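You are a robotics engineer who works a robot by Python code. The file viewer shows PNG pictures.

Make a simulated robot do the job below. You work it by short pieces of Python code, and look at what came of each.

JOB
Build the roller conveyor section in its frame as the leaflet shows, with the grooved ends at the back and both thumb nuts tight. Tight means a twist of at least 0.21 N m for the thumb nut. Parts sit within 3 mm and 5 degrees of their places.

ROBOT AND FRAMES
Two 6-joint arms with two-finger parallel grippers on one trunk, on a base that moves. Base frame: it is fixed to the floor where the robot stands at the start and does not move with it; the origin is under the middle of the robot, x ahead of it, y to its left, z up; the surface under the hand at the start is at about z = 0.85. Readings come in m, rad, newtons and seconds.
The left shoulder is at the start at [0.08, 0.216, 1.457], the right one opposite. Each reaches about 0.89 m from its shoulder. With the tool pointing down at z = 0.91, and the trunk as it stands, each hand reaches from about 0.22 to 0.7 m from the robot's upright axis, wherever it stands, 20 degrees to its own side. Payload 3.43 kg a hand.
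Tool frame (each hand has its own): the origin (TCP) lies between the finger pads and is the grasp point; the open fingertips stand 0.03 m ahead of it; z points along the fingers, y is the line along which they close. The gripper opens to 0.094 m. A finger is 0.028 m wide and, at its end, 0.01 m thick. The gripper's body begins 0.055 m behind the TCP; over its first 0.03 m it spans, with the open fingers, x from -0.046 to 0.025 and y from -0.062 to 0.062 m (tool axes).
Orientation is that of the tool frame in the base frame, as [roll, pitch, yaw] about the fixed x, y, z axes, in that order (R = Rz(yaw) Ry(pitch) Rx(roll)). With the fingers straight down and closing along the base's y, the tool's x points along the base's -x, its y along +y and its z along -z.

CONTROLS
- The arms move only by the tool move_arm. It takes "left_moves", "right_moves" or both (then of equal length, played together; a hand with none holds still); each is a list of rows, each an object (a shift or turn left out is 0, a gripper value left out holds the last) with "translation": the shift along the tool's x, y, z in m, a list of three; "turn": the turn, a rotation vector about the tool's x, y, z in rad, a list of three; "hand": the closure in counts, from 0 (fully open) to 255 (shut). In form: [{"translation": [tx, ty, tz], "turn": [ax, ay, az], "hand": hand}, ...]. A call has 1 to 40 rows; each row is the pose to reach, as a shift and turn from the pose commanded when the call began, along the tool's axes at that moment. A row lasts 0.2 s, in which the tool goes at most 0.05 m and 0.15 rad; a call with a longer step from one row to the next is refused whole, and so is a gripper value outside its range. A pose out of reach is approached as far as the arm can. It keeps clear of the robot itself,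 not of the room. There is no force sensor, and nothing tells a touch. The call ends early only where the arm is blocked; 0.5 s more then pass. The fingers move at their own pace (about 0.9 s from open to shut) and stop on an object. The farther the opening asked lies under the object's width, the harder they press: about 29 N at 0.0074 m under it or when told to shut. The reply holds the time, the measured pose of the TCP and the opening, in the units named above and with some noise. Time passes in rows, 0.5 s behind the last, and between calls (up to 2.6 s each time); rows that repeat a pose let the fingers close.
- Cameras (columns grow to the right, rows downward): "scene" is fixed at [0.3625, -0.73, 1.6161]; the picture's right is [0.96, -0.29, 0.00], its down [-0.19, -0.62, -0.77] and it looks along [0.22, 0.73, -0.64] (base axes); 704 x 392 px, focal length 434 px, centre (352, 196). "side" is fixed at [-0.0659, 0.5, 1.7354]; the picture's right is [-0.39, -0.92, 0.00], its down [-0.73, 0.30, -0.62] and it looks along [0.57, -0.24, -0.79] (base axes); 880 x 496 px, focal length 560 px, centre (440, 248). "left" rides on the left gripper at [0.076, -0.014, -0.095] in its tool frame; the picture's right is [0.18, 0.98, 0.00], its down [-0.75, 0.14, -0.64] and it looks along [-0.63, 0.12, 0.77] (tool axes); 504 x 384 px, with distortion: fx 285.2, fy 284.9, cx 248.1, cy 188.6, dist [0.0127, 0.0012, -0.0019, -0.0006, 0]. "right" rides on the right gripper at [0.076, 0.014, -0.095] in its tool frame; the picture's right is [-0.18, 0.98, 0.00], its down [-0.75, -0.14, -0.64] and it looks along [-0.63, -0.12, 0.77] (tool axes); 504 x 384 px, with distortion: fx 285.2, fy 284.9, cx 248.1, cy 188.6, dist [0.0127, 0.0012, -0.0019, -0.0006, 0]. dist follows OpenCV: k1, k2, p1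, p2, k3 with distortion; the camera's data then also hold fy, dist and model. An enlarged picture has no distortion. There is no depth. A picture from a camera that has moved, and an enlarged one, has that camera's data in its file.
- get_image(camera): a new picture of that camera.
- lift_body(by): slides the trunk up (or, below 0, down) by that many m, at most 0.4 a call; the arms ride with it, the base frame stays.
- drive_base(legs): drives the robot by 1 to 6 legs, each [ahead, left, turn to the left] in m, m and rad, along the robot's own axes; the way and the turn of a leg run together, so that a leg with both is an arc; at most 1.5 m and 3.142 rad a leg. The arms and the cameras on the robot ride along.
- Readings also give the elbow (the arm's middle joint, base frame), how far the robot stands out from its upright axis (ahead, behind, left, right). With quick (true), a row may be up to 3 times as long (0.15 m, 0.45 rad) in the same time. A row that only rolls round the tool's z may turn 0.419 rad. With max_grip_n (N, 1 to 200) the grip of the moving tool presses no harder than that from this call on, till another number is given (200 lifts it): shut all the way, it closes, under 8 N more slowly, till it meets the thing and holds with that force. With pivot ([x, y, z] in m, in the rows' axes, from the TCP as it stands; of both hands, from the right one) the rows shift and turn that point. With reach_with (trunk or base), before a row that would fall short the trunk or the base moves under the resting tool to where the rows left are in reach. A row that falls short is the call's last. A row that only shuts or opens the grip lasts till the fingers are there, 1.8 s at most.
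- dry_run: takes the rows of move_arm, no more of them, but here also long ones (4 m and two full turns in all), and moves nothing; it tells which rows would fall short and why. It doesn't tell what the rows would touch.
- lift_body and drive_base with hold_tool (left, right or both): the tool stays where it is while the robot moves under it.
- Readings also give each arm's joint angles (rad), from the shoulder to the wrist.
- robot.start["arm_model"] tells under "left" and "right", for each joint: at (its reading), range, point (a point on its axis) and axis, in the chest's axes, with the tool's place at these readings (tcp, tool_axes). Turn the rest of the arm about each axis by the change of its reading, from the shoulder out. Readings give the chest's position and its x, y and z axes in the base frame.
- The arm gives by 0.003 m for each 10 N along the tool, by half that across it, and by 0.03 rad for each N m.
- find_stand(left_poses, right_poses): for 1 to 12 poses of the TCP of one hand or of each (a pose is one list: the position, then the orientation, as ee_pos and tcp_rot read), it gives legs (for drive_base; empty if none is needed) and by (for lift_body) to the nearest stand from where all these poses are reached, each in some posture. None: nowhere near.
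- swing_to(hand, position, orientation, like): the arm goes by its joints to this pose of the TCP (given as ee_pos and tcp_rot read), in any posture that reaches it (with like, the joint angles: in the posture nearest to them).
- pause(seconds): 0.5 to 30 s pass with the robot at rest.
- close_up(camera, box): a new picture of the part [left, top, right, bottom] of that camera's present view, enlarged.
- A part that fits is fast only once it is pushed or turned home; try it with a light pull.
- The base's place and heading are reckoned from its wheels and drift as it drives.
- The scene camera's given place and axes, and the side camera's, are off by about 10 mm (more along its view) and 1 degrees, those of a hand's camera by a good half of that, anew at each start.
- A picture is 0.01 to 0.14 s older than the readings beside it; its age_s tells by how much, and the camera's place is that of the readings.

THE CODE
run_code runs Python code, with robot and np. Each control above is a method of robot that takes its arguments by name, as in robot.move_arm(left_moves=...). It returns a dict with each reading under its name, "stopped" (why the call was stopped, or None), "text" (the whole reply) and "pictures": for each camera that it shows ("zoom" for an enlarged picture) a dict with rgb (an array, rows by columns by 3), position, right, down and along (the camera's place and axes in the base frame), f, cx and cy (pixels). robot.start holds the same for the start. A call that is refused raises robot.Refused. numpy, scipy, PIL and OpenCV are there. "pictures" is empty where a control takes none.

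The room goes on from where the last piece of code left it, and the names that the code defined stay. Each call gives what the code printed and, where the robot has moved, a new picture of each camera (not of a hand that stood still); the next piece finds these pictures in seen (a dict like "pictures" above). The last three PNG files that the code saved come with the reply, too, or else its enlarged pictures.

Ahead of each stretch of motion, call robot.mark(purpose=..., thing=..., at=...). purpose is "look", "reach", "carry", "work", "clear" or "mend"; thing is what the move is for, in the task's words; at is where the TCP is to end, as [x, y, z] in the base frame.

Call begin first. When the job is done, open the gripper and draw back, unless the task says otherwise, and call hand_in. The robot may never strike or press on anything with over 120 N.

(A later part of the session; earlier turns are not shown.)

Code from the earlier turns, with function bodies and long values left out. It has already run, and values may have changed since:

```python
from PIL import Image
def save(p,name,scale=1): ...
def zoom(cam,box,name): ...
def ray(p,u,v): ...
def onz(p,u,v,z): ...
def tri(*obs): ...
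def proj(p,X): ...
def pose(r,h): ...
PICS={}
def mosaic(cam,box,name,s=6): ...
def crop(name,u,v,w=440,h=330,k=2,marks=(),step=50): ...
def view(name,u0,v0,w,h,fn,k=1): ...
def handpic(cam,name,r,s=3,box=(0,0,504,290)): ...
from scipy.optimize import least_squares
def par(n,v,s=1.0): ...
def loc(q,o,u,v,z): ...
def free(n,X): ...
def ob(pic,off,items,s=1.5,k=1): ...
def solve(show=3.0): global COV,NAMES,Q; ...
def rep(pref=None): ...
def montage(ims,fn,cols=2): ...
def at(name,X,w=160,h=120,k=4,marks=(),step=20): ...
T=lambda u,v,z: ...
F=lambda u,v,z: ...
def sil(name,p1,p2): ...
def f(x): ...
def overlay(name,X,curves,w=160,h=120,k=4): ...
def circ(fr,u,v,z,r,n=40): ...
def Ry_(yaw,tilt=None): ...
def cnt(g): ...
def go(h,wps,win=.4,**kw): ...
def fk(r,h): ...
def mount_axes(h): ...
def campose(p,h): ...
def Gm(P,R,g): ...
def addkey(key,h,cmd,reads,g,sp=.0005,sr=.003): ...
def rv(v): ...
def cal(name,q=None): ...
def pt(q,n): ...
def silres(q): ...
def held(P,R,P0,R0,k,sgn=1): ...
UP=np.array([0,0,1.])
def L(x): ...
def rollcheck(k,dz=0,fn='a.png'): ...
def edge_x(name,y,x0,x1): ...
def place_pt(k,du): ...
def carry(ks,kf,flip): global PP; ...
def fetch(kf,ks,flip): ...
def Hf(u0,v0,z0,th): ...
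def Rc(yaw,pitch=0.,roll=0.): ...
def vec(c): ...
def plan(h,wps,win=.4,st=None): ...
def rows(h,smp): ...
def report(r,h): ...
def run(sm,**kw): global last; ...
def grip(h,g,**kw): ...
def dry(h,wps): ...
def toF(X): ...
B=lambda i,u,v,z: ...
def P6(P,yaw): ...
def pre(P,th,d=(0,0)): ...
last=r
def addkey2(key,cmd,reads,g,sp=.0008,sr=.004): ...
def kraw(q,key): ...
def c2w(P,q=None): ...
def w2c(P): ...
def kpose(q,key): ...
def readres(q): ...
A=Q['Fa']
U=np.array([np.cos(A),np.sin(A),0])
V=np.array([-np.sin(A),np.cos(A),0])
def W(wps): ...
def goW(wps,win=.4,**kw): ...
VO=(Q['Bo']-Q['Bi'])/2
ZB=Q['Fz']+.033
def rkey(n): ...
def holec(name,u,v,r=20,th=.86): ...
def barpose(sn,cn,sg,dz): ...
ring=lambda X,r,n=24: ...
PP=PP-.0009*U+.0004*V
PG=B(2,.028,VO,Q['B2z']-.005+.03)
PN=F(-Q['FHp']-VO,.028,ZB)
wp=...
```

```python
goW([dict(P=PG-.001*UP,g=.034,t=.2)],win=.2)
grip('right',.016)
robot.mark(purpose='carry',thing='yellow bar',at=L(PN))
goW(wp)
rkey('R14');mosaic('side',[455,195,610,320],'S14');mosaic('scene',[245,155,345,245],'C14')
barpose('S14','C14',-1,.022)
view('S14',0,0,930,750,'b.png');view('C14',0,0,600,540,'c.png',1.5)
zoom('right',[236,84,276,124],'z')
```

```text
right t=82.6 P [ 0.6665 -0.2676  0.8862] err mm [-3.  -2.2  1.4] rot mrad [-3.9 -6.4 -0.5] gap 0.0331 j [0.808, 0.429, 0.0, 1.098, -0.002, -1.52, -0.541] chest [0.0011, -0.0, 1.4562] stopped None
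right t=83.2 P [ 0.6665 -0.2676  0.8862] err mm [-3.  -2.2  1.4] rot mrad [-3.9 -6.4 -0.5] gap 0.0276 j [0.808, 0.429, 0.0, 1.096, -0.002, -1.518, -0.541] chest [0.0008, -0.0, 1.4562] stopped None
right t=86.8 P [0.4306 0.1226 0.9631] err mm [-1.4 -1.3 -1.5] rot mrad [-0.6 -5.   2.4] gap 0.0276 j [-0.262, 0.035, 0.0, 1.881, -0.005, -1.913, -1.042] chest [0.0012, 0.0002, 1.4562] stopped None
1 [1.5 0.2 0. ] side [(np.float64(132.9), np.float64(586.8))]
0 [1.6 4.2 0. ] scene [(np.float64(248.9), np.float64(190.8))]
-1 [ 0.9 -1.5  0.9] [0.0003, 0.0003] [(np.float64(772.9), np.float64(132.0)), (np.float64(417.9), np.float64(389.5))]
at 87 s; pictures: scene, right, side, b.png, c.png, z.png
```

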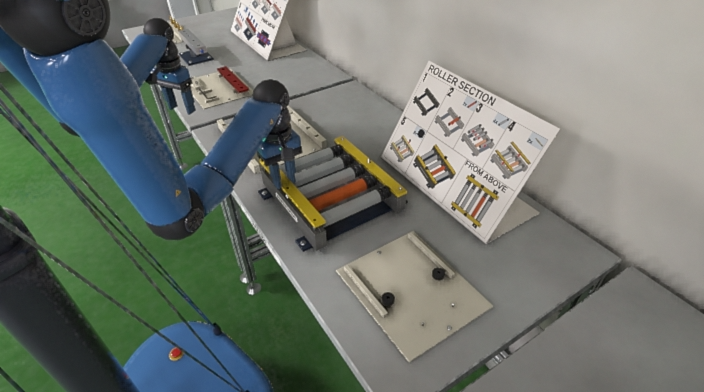

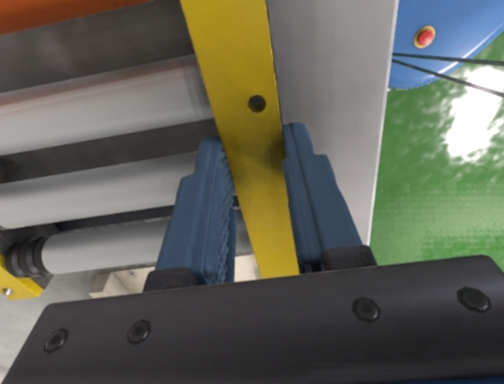

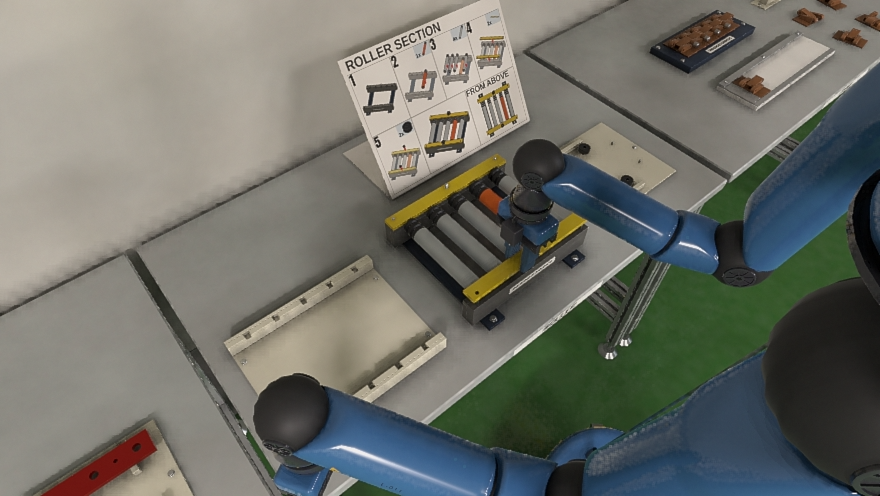

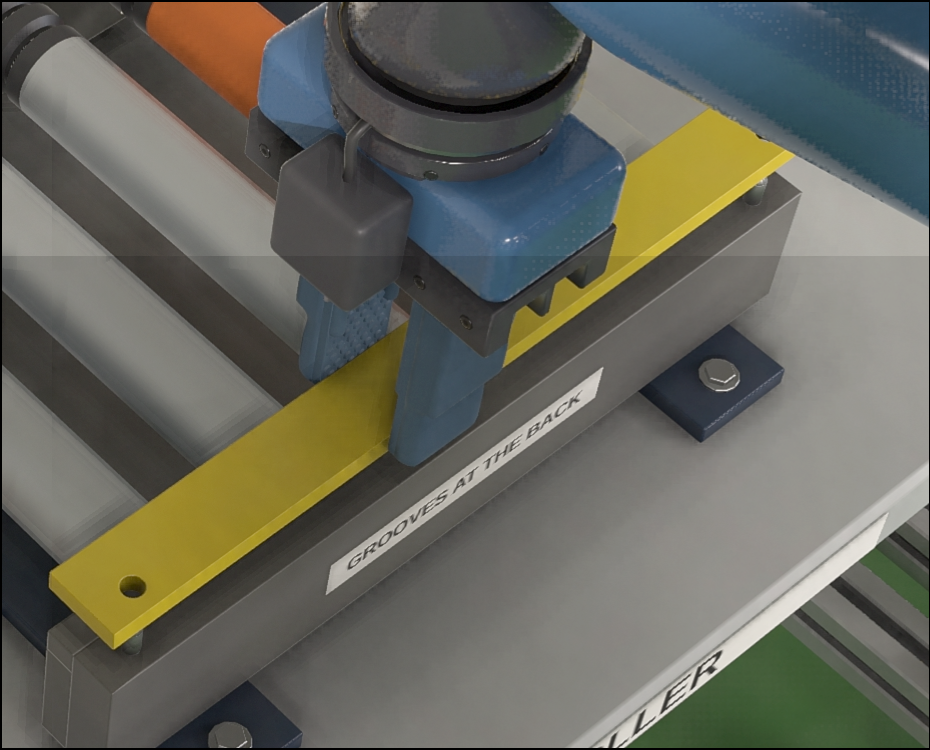

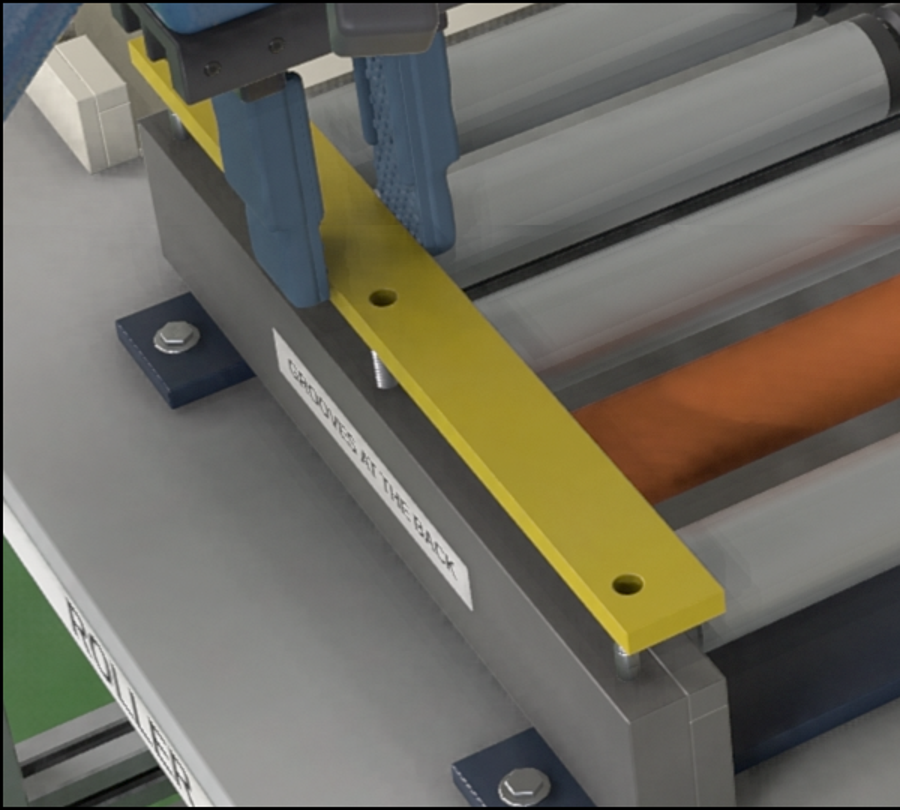

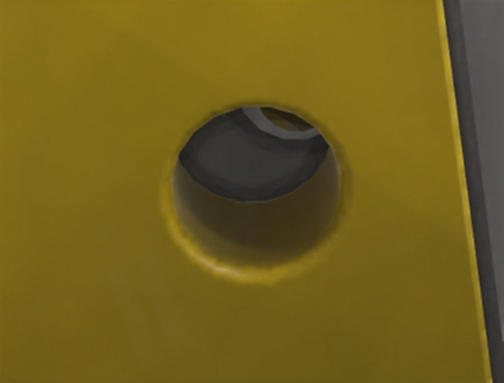

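```python
def barfit(obs,sg,dz):
    def X(x,k): return F(sg*Q['FHp']+x[0]-x[3]*k*Q['FWp'],k*Q['FWp']+x[1],Q['Fz']+.008+dz+x[2]+x[4]*k*Q['FWp'])
    f=lambda x:np.r_[np.concatenate([proj(cal(n),X(x,k))-uv for n,k,uv in obs]),x[4]/.005]
    s=least_squares(f,np.zeros(5),x_scale=.001);print('u v z (mm) yaw slope (mrad)',(s.x*1000).round(1),s.fun.round(1));return s.x
x=barfit([('S14',1,(132.9,586.8)),('C14',0,holec('C14',255,199,11)),('C14',-1,(417.9,389.5))],-1,.022)
print(proj(cal('C14'),F(-Q['FHp'],0,Q['Fz'])),proj(cal('C14'),F(-Q['FHp'],-Q['FWp'],Q['Fz'])))
montage([at('C14',F(-Q['FHp'],0,Q['Fz']+.012),100,100,6,[F(-Q['FHp'],0,Q['Fz']),F(-Q['FHp'],0,Q['Fz']+.03)]),at('C14',F(-Q['FHp'],-Q['FWp'],Q['Fz']+.012),100,100,6,[F(-Q['FHp'],-Q['FWp'],Q['Fz']),F(-Q['FHp'],-Q['FWp'],Q['Fz']+.03)])],'a.png')
```

```text
u v z (mm) yaw slope (mrad) [ 1.7  0.3 -0.3  1.6  2.6] [ 0.1  0.   0.3  0.3 -0.2 -0.4  0.5]
[258.2474 253.9946] [419.0453 447.8719]
at 87 s; pictures: a.png
```

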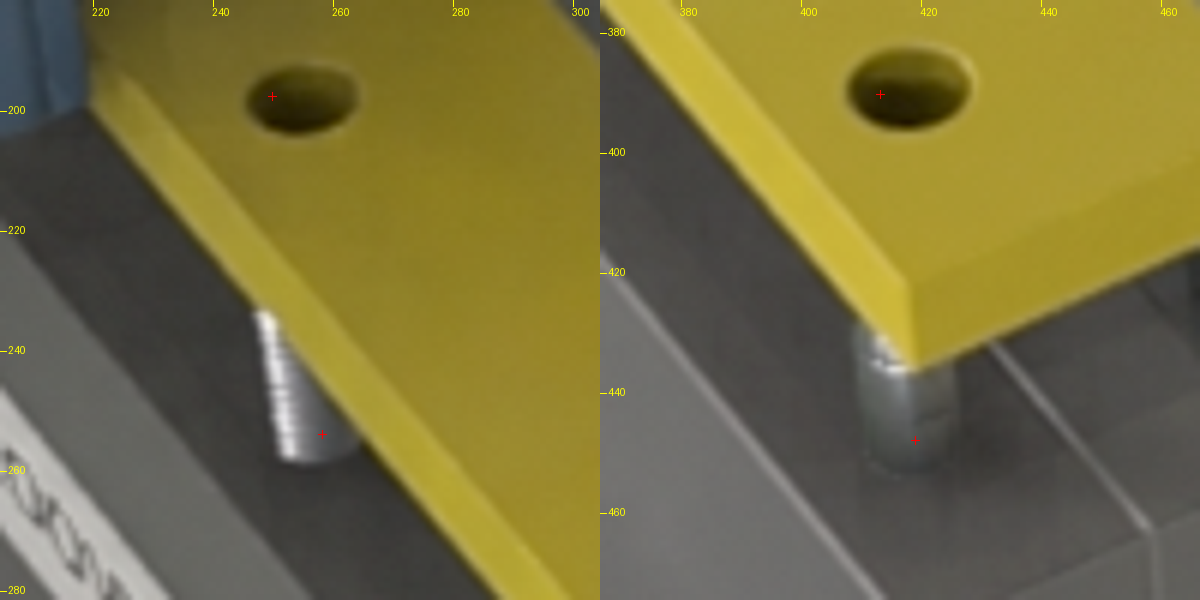

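```python
PN=PN-.0018*U-.0003*V
goW([dict(P=PN+.021*UP,t=.3),dict(P=PN+.0135*UP,v=.02)])
mosaic('side',[455,195,610,320],'S14');mosaic('scene',[245,155,345,245],'C14')
ob_=[(n,k,holec(n,*proj(cal(n),F(-Q['FHp'],k*Q['FWp'],Q['Fz']+.0215)),r)) for n,k,r in (('S14',1,17),('C14',0,11),('C14',-1,15))]
x=barfit(ob_,-1,.0135)
zoom('right',[236,84,276,124],'z')
```

```text
right t=88.3 P [0.4283 0.1215 0.9538] err mm [-2.1 -1.7 -2.3] rot mrad [ 0.1 -3.7  0.4] gap 0.0276 j [-0.267, 0.024, 0.0, 1.866, -0.005, -1.887, -1.035] chest [0.0011, 0.0002, 1.4562] stopped None
u v z (mm) yaw slope (mrad) [-0.8  0.  -1.1 -3.5 -2.4] [ 0.   0.1  0.1 -0.6  0.   0.5 -0.5]
at 88 s; pictures: scene, right, side, z.png
```

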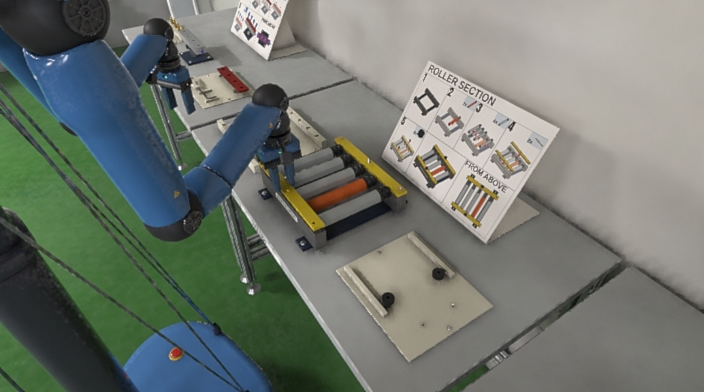

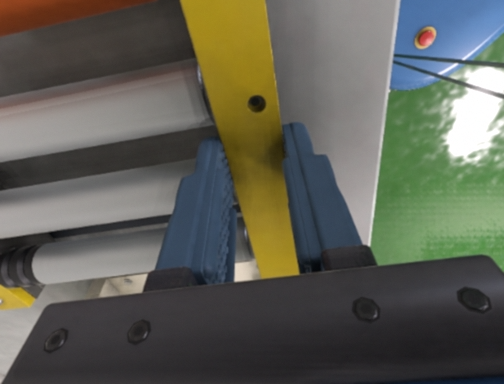

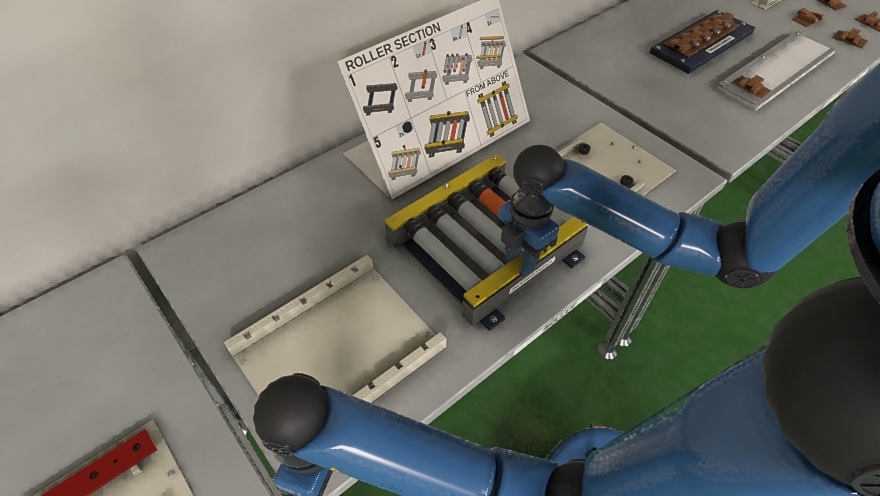

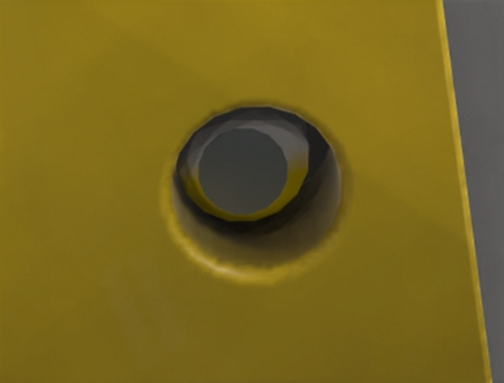

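```python
PN=PN+.0004*U
goW([dict(P=PN+.0018*UP,v=.025)])
mosaic('side',[455,195,610,320],'S14');mosaic('scene',[245,155,345,245],'C14')
montage([Image.fromarray(PICS['S14']['rgb']),Image.fromarray(PICS['C14']['rgb'])],'b.png')
mosaic('scene',[370,255,455,320],'C15');mosaic('side',[570,135,645,195],'S15')
N=[np.array([Q['N%dx'%i],Q['N%dy'%i],Q['Nz']]) for i in(1,2)]
montage([overlay(n,X-.005*UP,[ring(X,.015,36),ring(X-.014*UP,.015,36),ring(X,.003,12)],130,130,5) for X in N for n in('S15','C15')],'a.png')
```

```text
right t=89.5 P [0.4274 0.1215 0.9424] err mm [-3.4 -1.8 -2. ] rot mrad [ 0.1 -3.7  0.4] gap 0.0276 j [-0.265, 0.019, 0.0, 1.836, -0.005, -1.852, -1.037] chest [0.0011, 0.0002, 1.4562] stopped None
at 90 s; pictures: scene, right, side, b.png, a.png
```

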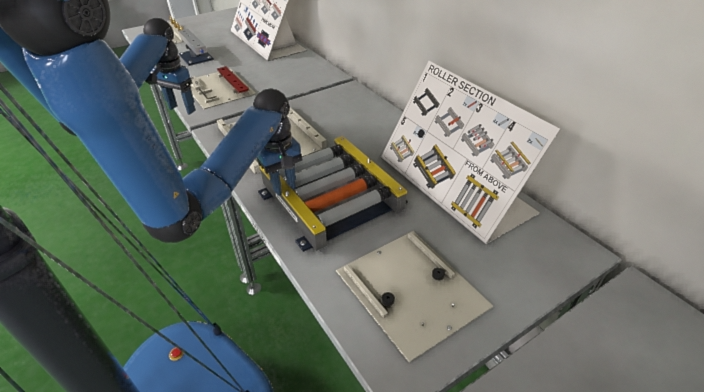

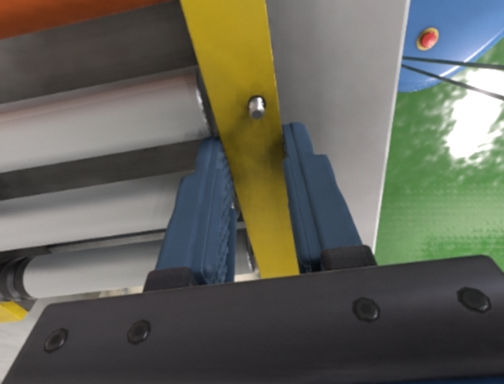

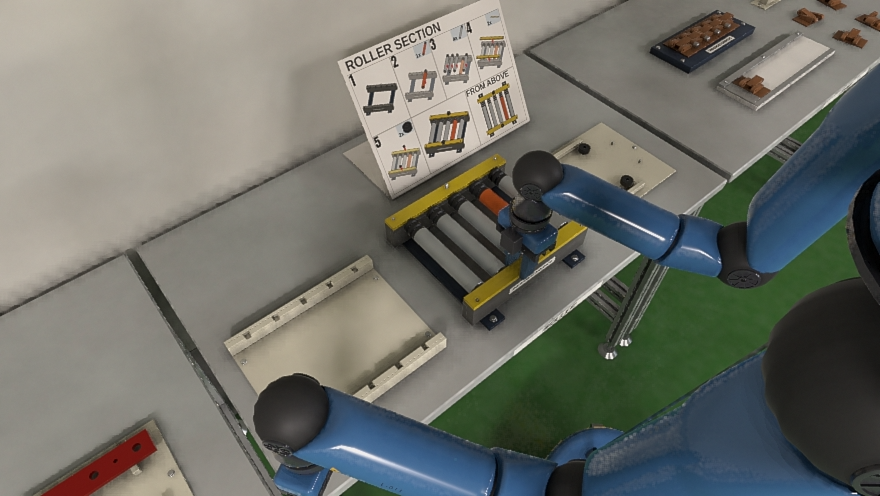

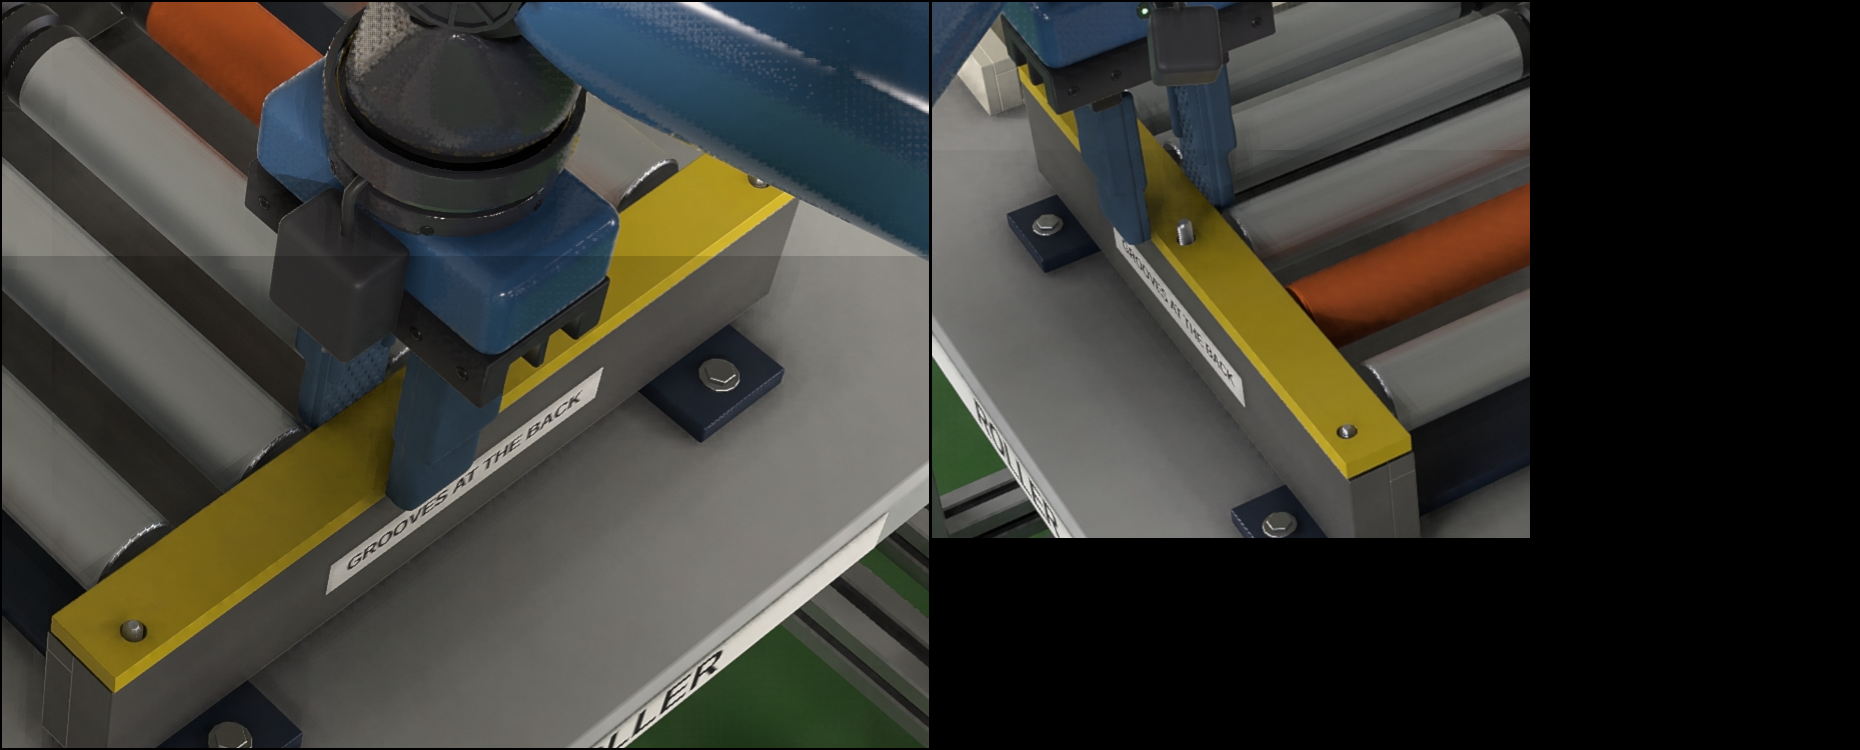

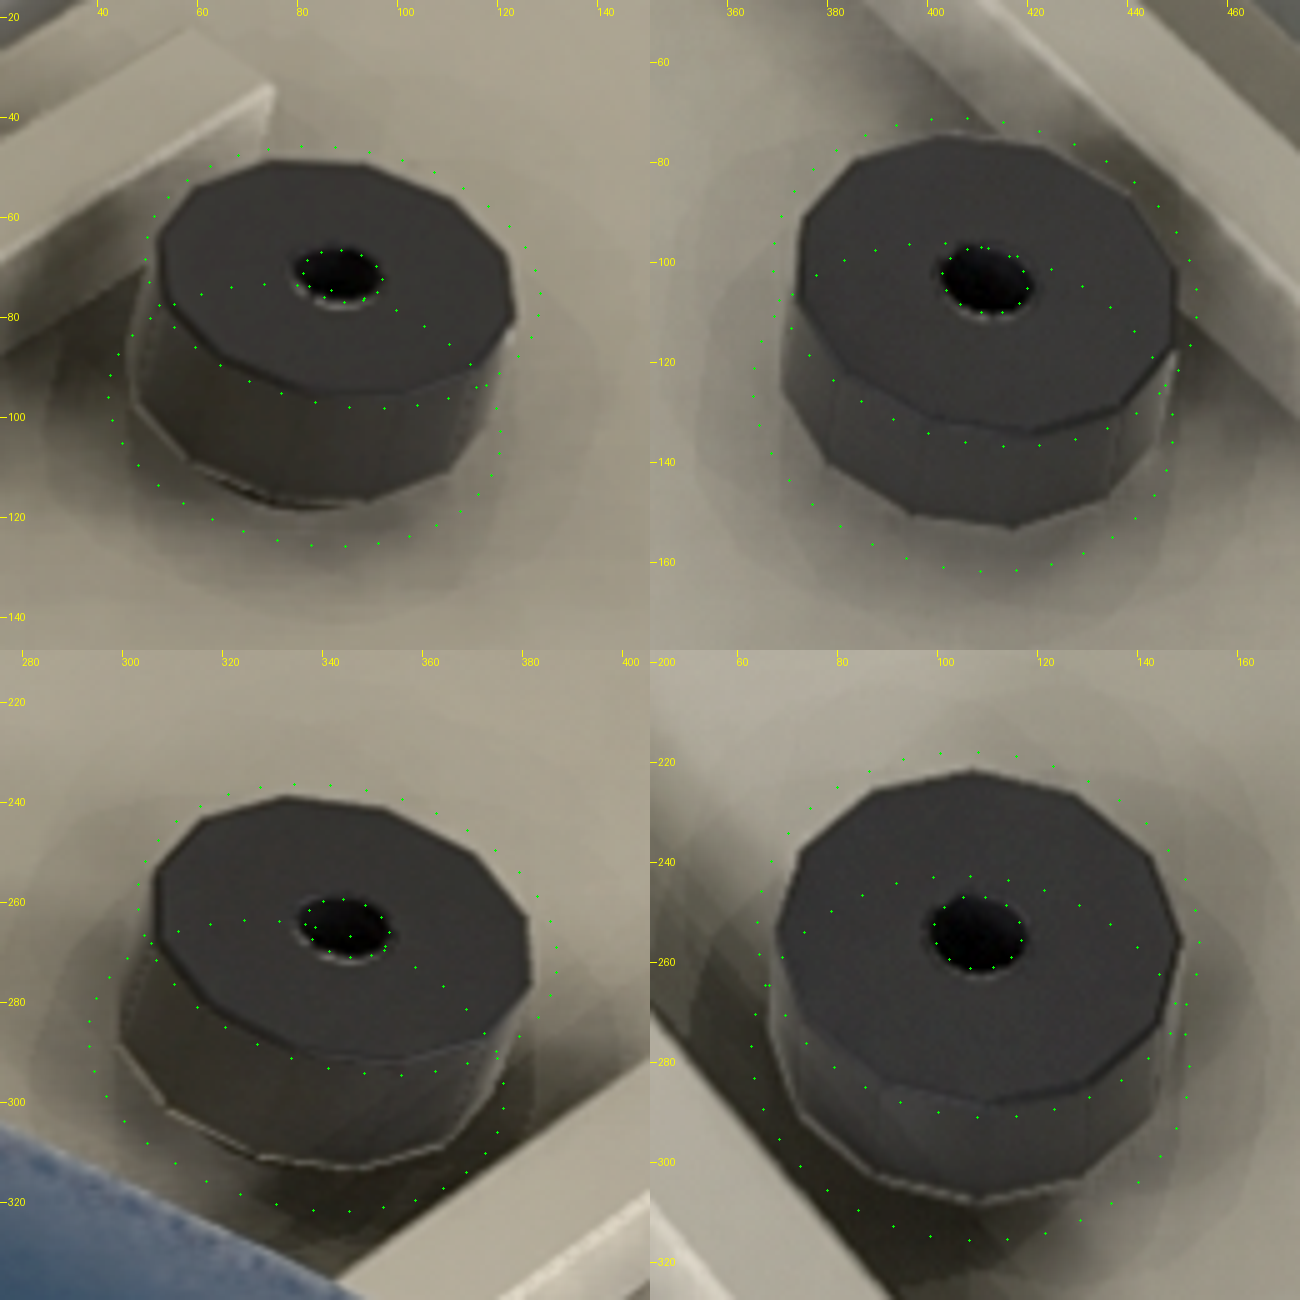

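```python
c=cal('C15')
FL=[]
for X,vs in zip(N,([(402,74.5),(423,77),(440.5,87),(386,79.5),(375,91),(449.5,102)],[(107,221.5),(127.5,226),(143,238.5),(149,255),(87,225.5),(72.5,238),(67.5,254.5)])):
    d=np.array([onz(c,*p,Q['Nz']-.0004)-X for p in vs]);an=np.arctan2(d[:,1],d[:,0])
    m=np.angle(np.exp(12j*an).mean())/12
    print(np.degrees((an-m+np.pi/12)%(np.pi/6)-np.pi/12).round(1),np.hypot(d[:,0],d[:,1]).round(4))
    fl=m+np.pi/12; y=A+((fl-A+np.pi/12)%(np.pi/6)-np.pi/12);FL.append(y);print('flat yaw - A',np.degrees(y-A))
c=cal('C9')
for nm,p in (('near rest end',(595,777)),('near rest end',(616,766)),('far rest end',(999,543)),('far rest end',(1019,533)),('near other',(378,479)),('far other',(738,294))):
    X=onz(c,*p,Q['B1z']-.008);print(nm,[((X-n)@U).round(4) for n in N],[((X-n)@V).round(4) for n in N])
```

```text
[ 1.7  0.3  0.1 -1.  -1.1 -0. ] [0.0139 0.0139 0.014  0.0137 0.0137 0.0138]
flat yaw - A -14.227802631484227
[-0.4 -0.5 -0.4  0.5 -0.4  0.7  0.6] [0.0138 0.0139 0.014  0.0139 0.0138 0.0137 0.0138]
flat yaw - A 10.439061235147614
near rest end [np.float64(-0.1575), np.float64(-0.0283)] [np.float64(-0.0179), np.float64(-0.0256)]
near rest end [np.float64(-0.1491), np.float64(-0.0199)] [np.float64(-0.0183), np.float64(-0.0261)]
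far rest end [np.float64(0.0207), np.float64(0.1499)] [np.float64(-0.0189), np.float64(-0.0266)]
far rest end [np.float64(0.0298), np.float64(0.159)] [np.float64(-0.0195), np.float64(-0.0272)]
near other [np.float64(-0.1484), np.float64(-0.0192)] [np.float64(0.1296), np.float64(0.1219)]
far other [np.float64(0.021), np.float64(0.1502)] [np.float64(0.1306), np.float64(0.1228)]
at 90 s; pictures: none, as the robot has not moved
```

```python
robot.mark(purpose='clear',thing='yellow bar',at=L(PN+.03*UP))
grip('right',.04)
ENG=.006
PG=N[1]+(.03-ENG)*UP
robot.mark(purpose='reach',thing='thumb nut',at=L(PG))
goW([dict(P=PN+.022*UP,v=.12),dict(P=PN+.031*UP-.02*V,yaw=A+np.pi/2-.08),dict(P=F(-.07,-.25,.972),yaw=FL[1]+.35,g=.037),dict(P=PG+.05*UP+.02*V,yaw=FL[1]+.03),dict(P=PG+.025*UP,yaw=FL[1],v=.15),dict(P=PG,v=.06)])
rkey('R16');view('R16',450,250,650,450,'a.png',2)
overlay('R16',N[1],[ring(N[1],.014,36),ring(N[1],.00325,16)],320,260,3).save('b.png')
mosaic('side',[450,210,600,320],'S16');mosaic('side',[380,145,520,250],'S17');montage([Image.fromarray(PICS[n]['rgb']) for n in('S16','S17')],'c.png')
```

```text
right t=90.3 P [0.4278 0.1219 0.9429] err mm [-3.  -1.4 -1.5] rot mrad [ 0.1 -3.7  0.4] gap 0.0404 j [-0.264, 0.021, 0.0, 1.834, -0.003, -1.852, -1.038] chest [0.0008, 0.0001, 1.4562] stopped None
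right t=94.0 P [ 0.575  -0.2314  0.8947] err mm [-3.3 -1.5  0.2] rot mrad [-1.4 -3.  -3. ] gap 0.0377 j [0.78, 0.129, 0.0, 1.553, 0.0, -1.677, -0.691] chest [0.0009, -0.0, 1.4562] stopped None
at 94 s; pictures: scene, right, side, a.png, b.png, c.png
```

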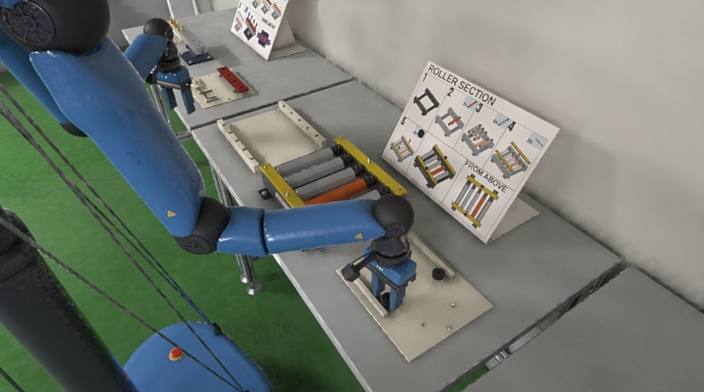

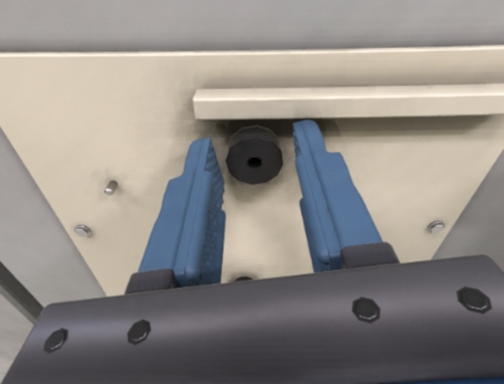

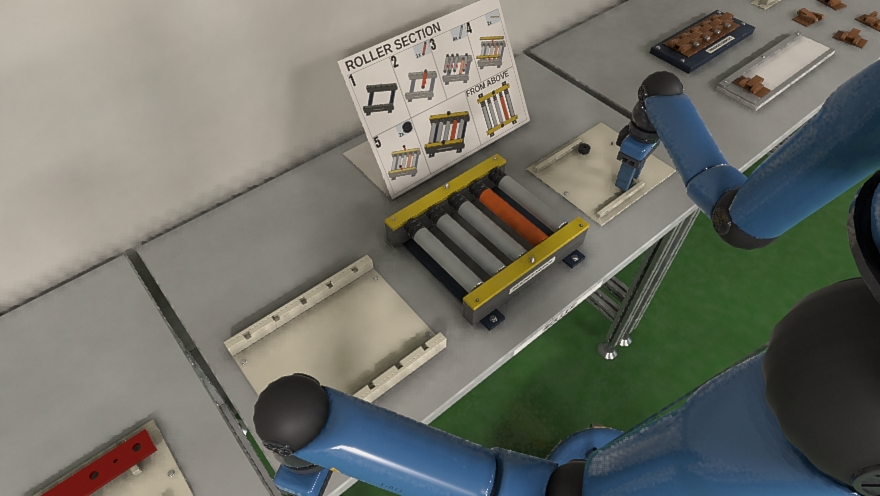

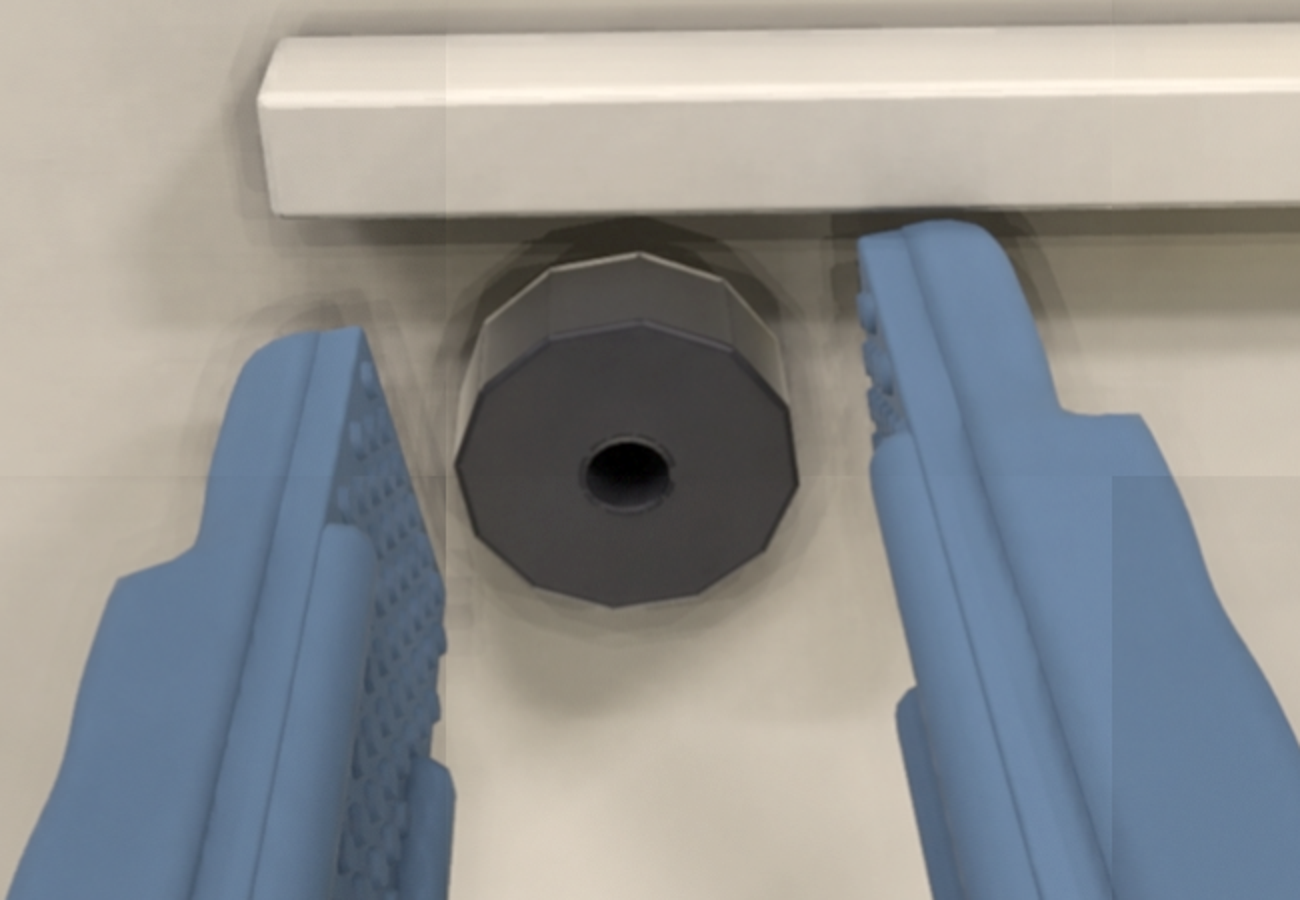

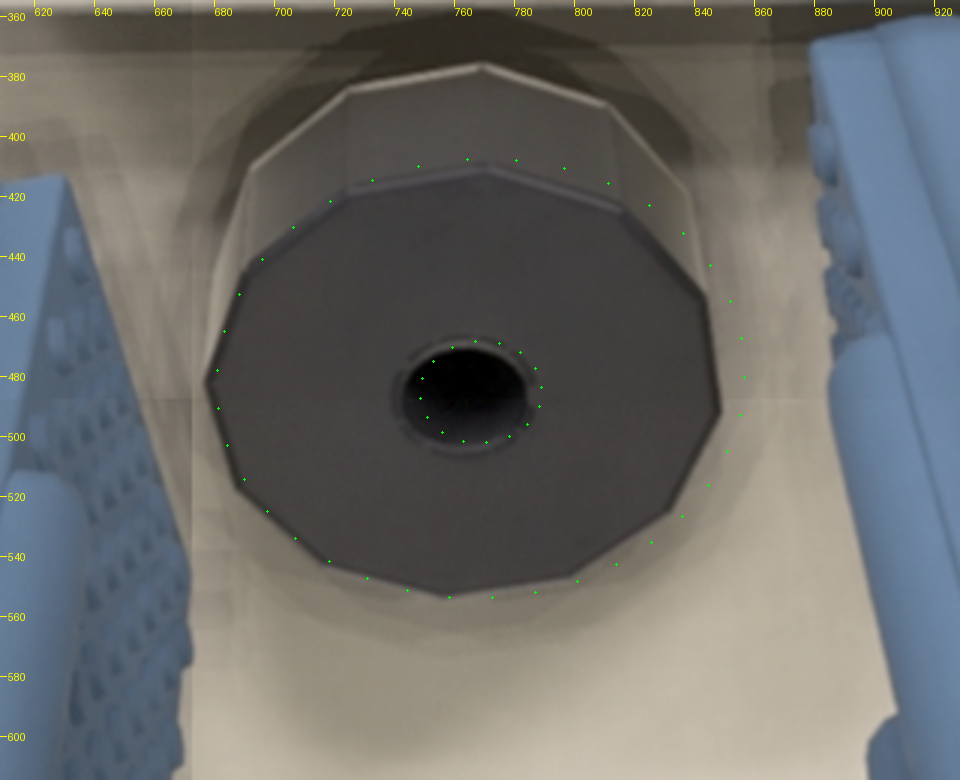

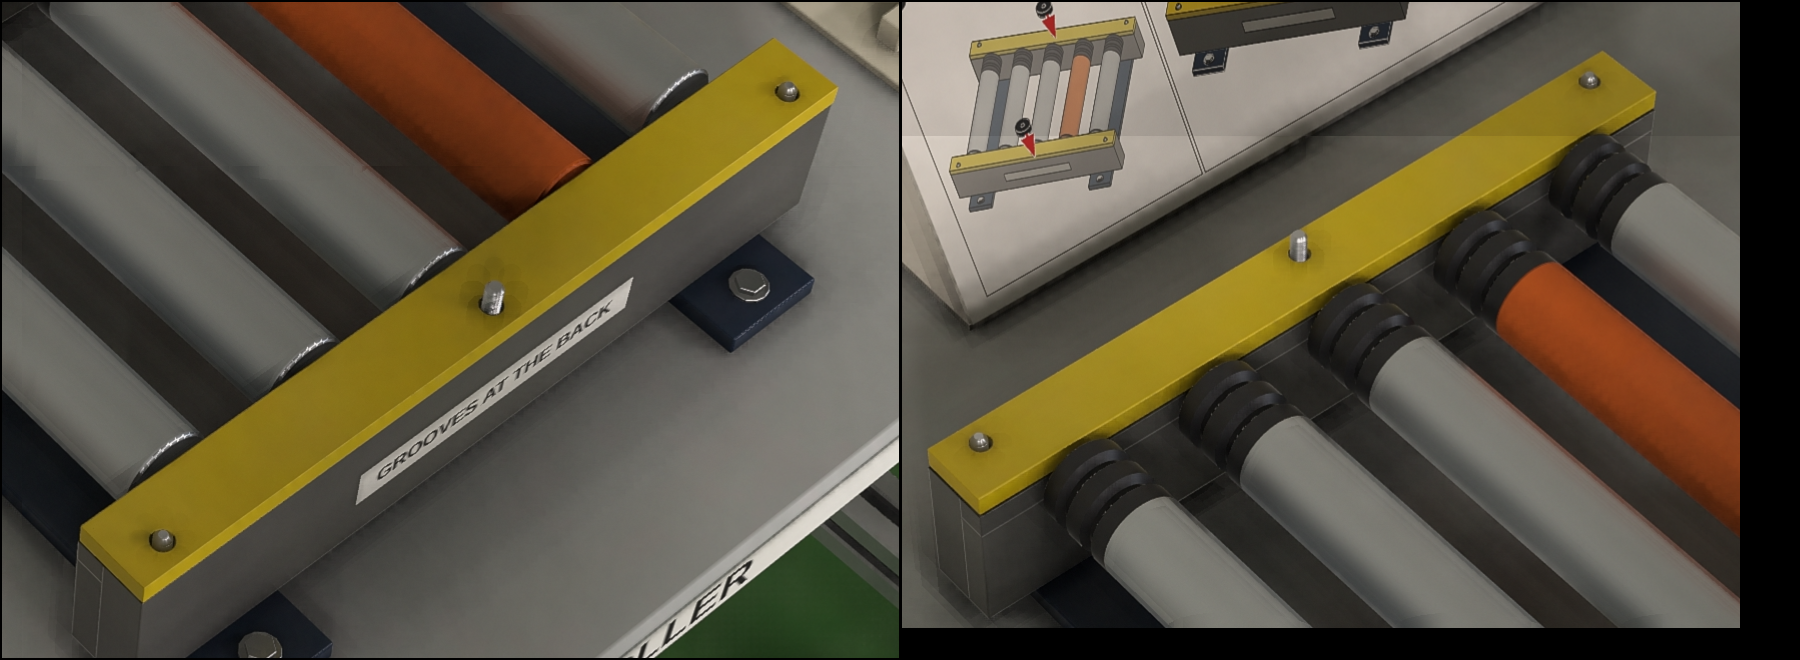

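```python
grip('right',.015)
rkey('R17')
ZT=Q['Fz']+Q['Fstud']+.018+.03-ENG   # TCP height with the nut's foot on the stud's tip
SN=F(-Q['FHp']-.0012,-.0003,ZT)
Y0=.555+.21+2.87+Q['wa']
robot.mark(purpose='carry',thing='thumb nut',at=L(SN))
wp=[dict(P=PG+.02*UP,v=.1),dict(P=PG+.06*UP+.015*V,yaw=FL[1]+.2),dict(P=F(-.07,-.25,.976),yaw=FL[1]+.8),dict(P=SN+.0075*UP-.015*V,yaw=Y0-.1),dict(P=SN+.0055*UP,yaw=Y0,v=.06)]
t=robot.dry_run(right_moves=rows('right',plan('right',W(wp))))['text'];print(t,ZT)
if t.startswith('every'):
    goW(wp);print([l for l in last['text'].split('\n') if 'allow' in l])
    rkey('R18');mosaic('side',[495,215,570,285],'S18');mosaic('scene',[260,160,320,215],'C18')
    view('R18',450,200,650,500,'a.png',2)
    X=F(-Q['FHp'],0,Q['Fz']+Q['Fstud']);P,R=kpose(Q,'r18')
    montage([overlay(n,X+.012*UP,[ring(X+.0235*UP,.014,36),ring(X+.0235*UP,.00325,12),ring(X,.002,12),Gm(P,R,last['right_finger_gap'])],170,170,4) for n in('S18','C18')],'b.png')
```

```text
right t=94.7 P [ 0.5752 -0.2313  0.8944] err mm [-3.1 -1.4 -0.1] rot mrad [-1.4 -3.  -3. ] gap 0.0257 j [0.78, 0.129, 0.0, 1.552, 0.0, -1.677, -0.691] chest [0.001, -0.0, 1.4562] stopped None
every row is in reach 0.9700285431981285
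right t=100.4 P [0.4321 0.0937 0.9744] err mm [-1.9 -1.3 -0.7] rot mrad [-0.5 -0.3 -6.4] gap 0.0258 j [-0.201, -0.007, 0.0, 1.965, -0.002, -1.957, -2.876] chest [0.0007, -0.0001, 1.4562] stopped None
["right joints allow a turn about the tool's z of: [5.76, 0.0]"]
at 100 s; pictures: scene, right, side, a.png, b.png
```

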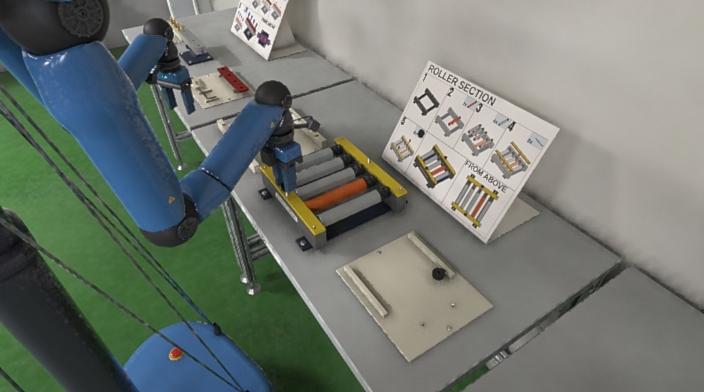

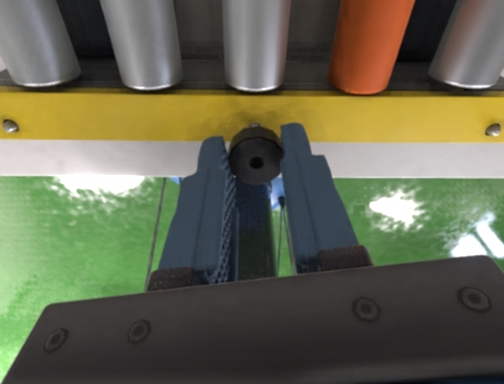

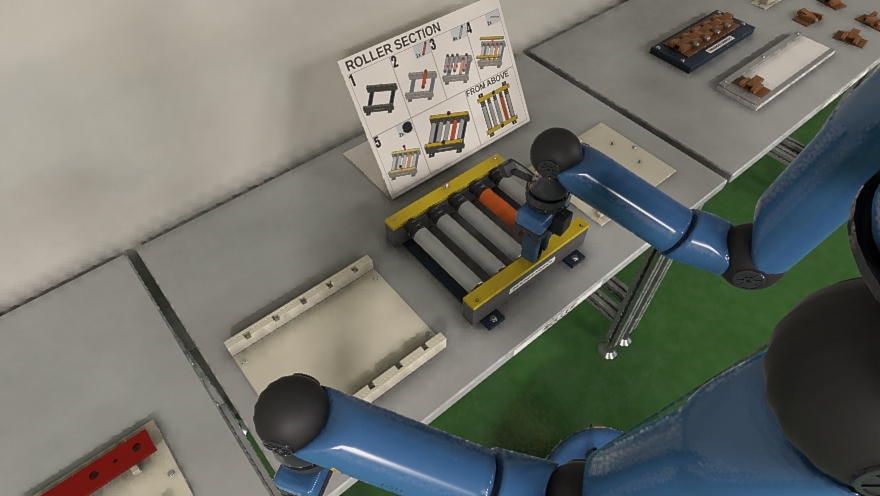

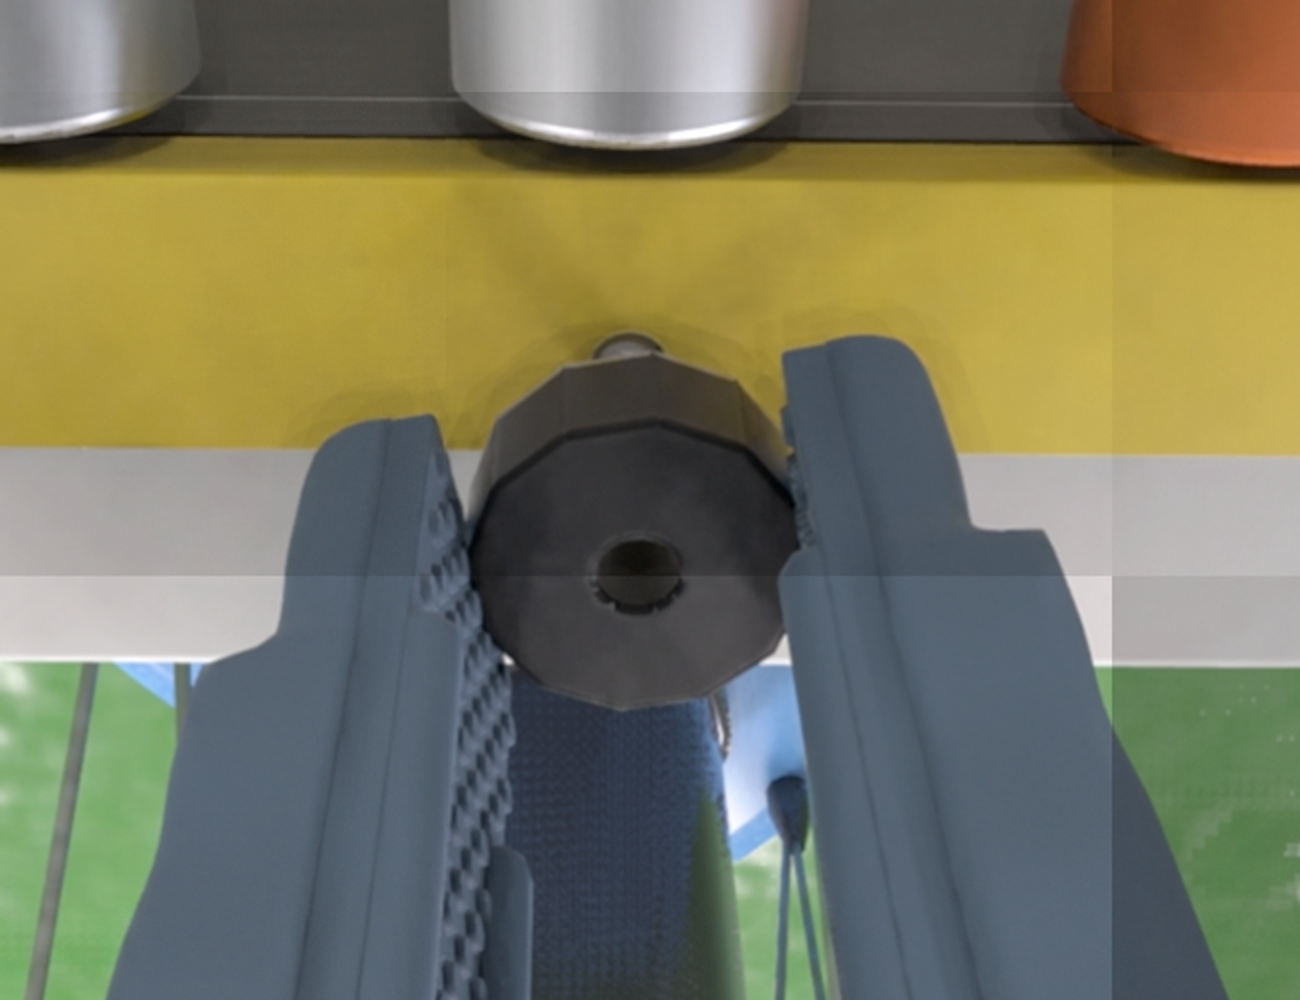

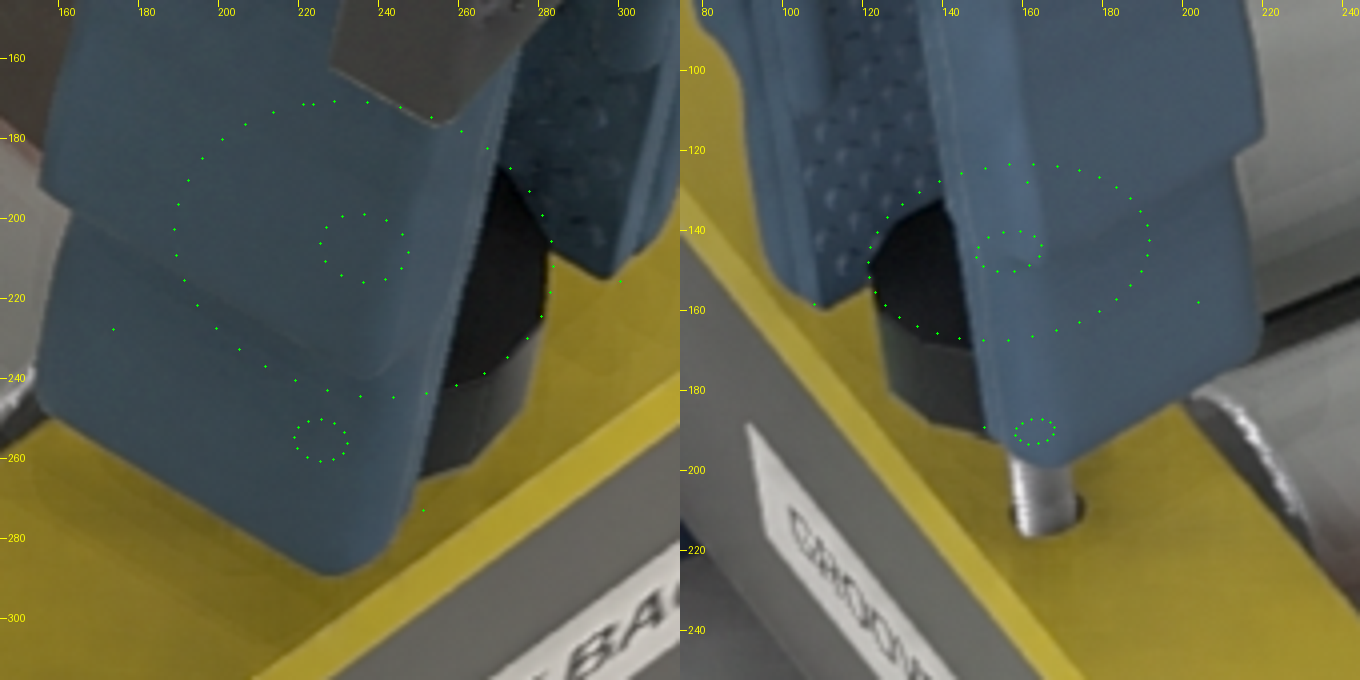

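```python
zb=Q['Fz']+.008
Xs=F(-Q['FHp'],0,zb)
cv=[ring(Xs,.003,24),ring(Xs+.0335*UP-.001*UP,.00325,16),ring(Xs+.0325*UP,.014,36)]
montage([overlay('R18',Xs+.02*UP,cv,240,240,3)]+[overlay('R18',F(-Q['FHp'],k*Q['FWp'],zb),[ring(F(-Q['FHp'],k*Q['FWp'],zb),.003,16),ring(F(-Q['FHp'],k*Q['FWp'],Q['Fz']+Q['Fpin']),.0012,8)],120,120,6) for k in(1,-1)],'a.png',3)
c=cal('R18');P,R=kpose(Q,'r18')
def inhand(name,u,v,zt=.024):
    c=cal(name);P,R=kpose(Q,PICS[name]['key']);o,d=ray(c,u,v);o=R.T@(o-P);d=R.T@d;return o+d*(zt-o[2])/d[2]
print(inhand('R18',768.5,486.5))
```

```text
[-0.0002 -0.0001  0.024 ]
at 100 s; pictures: none, as the robot has not moved
```

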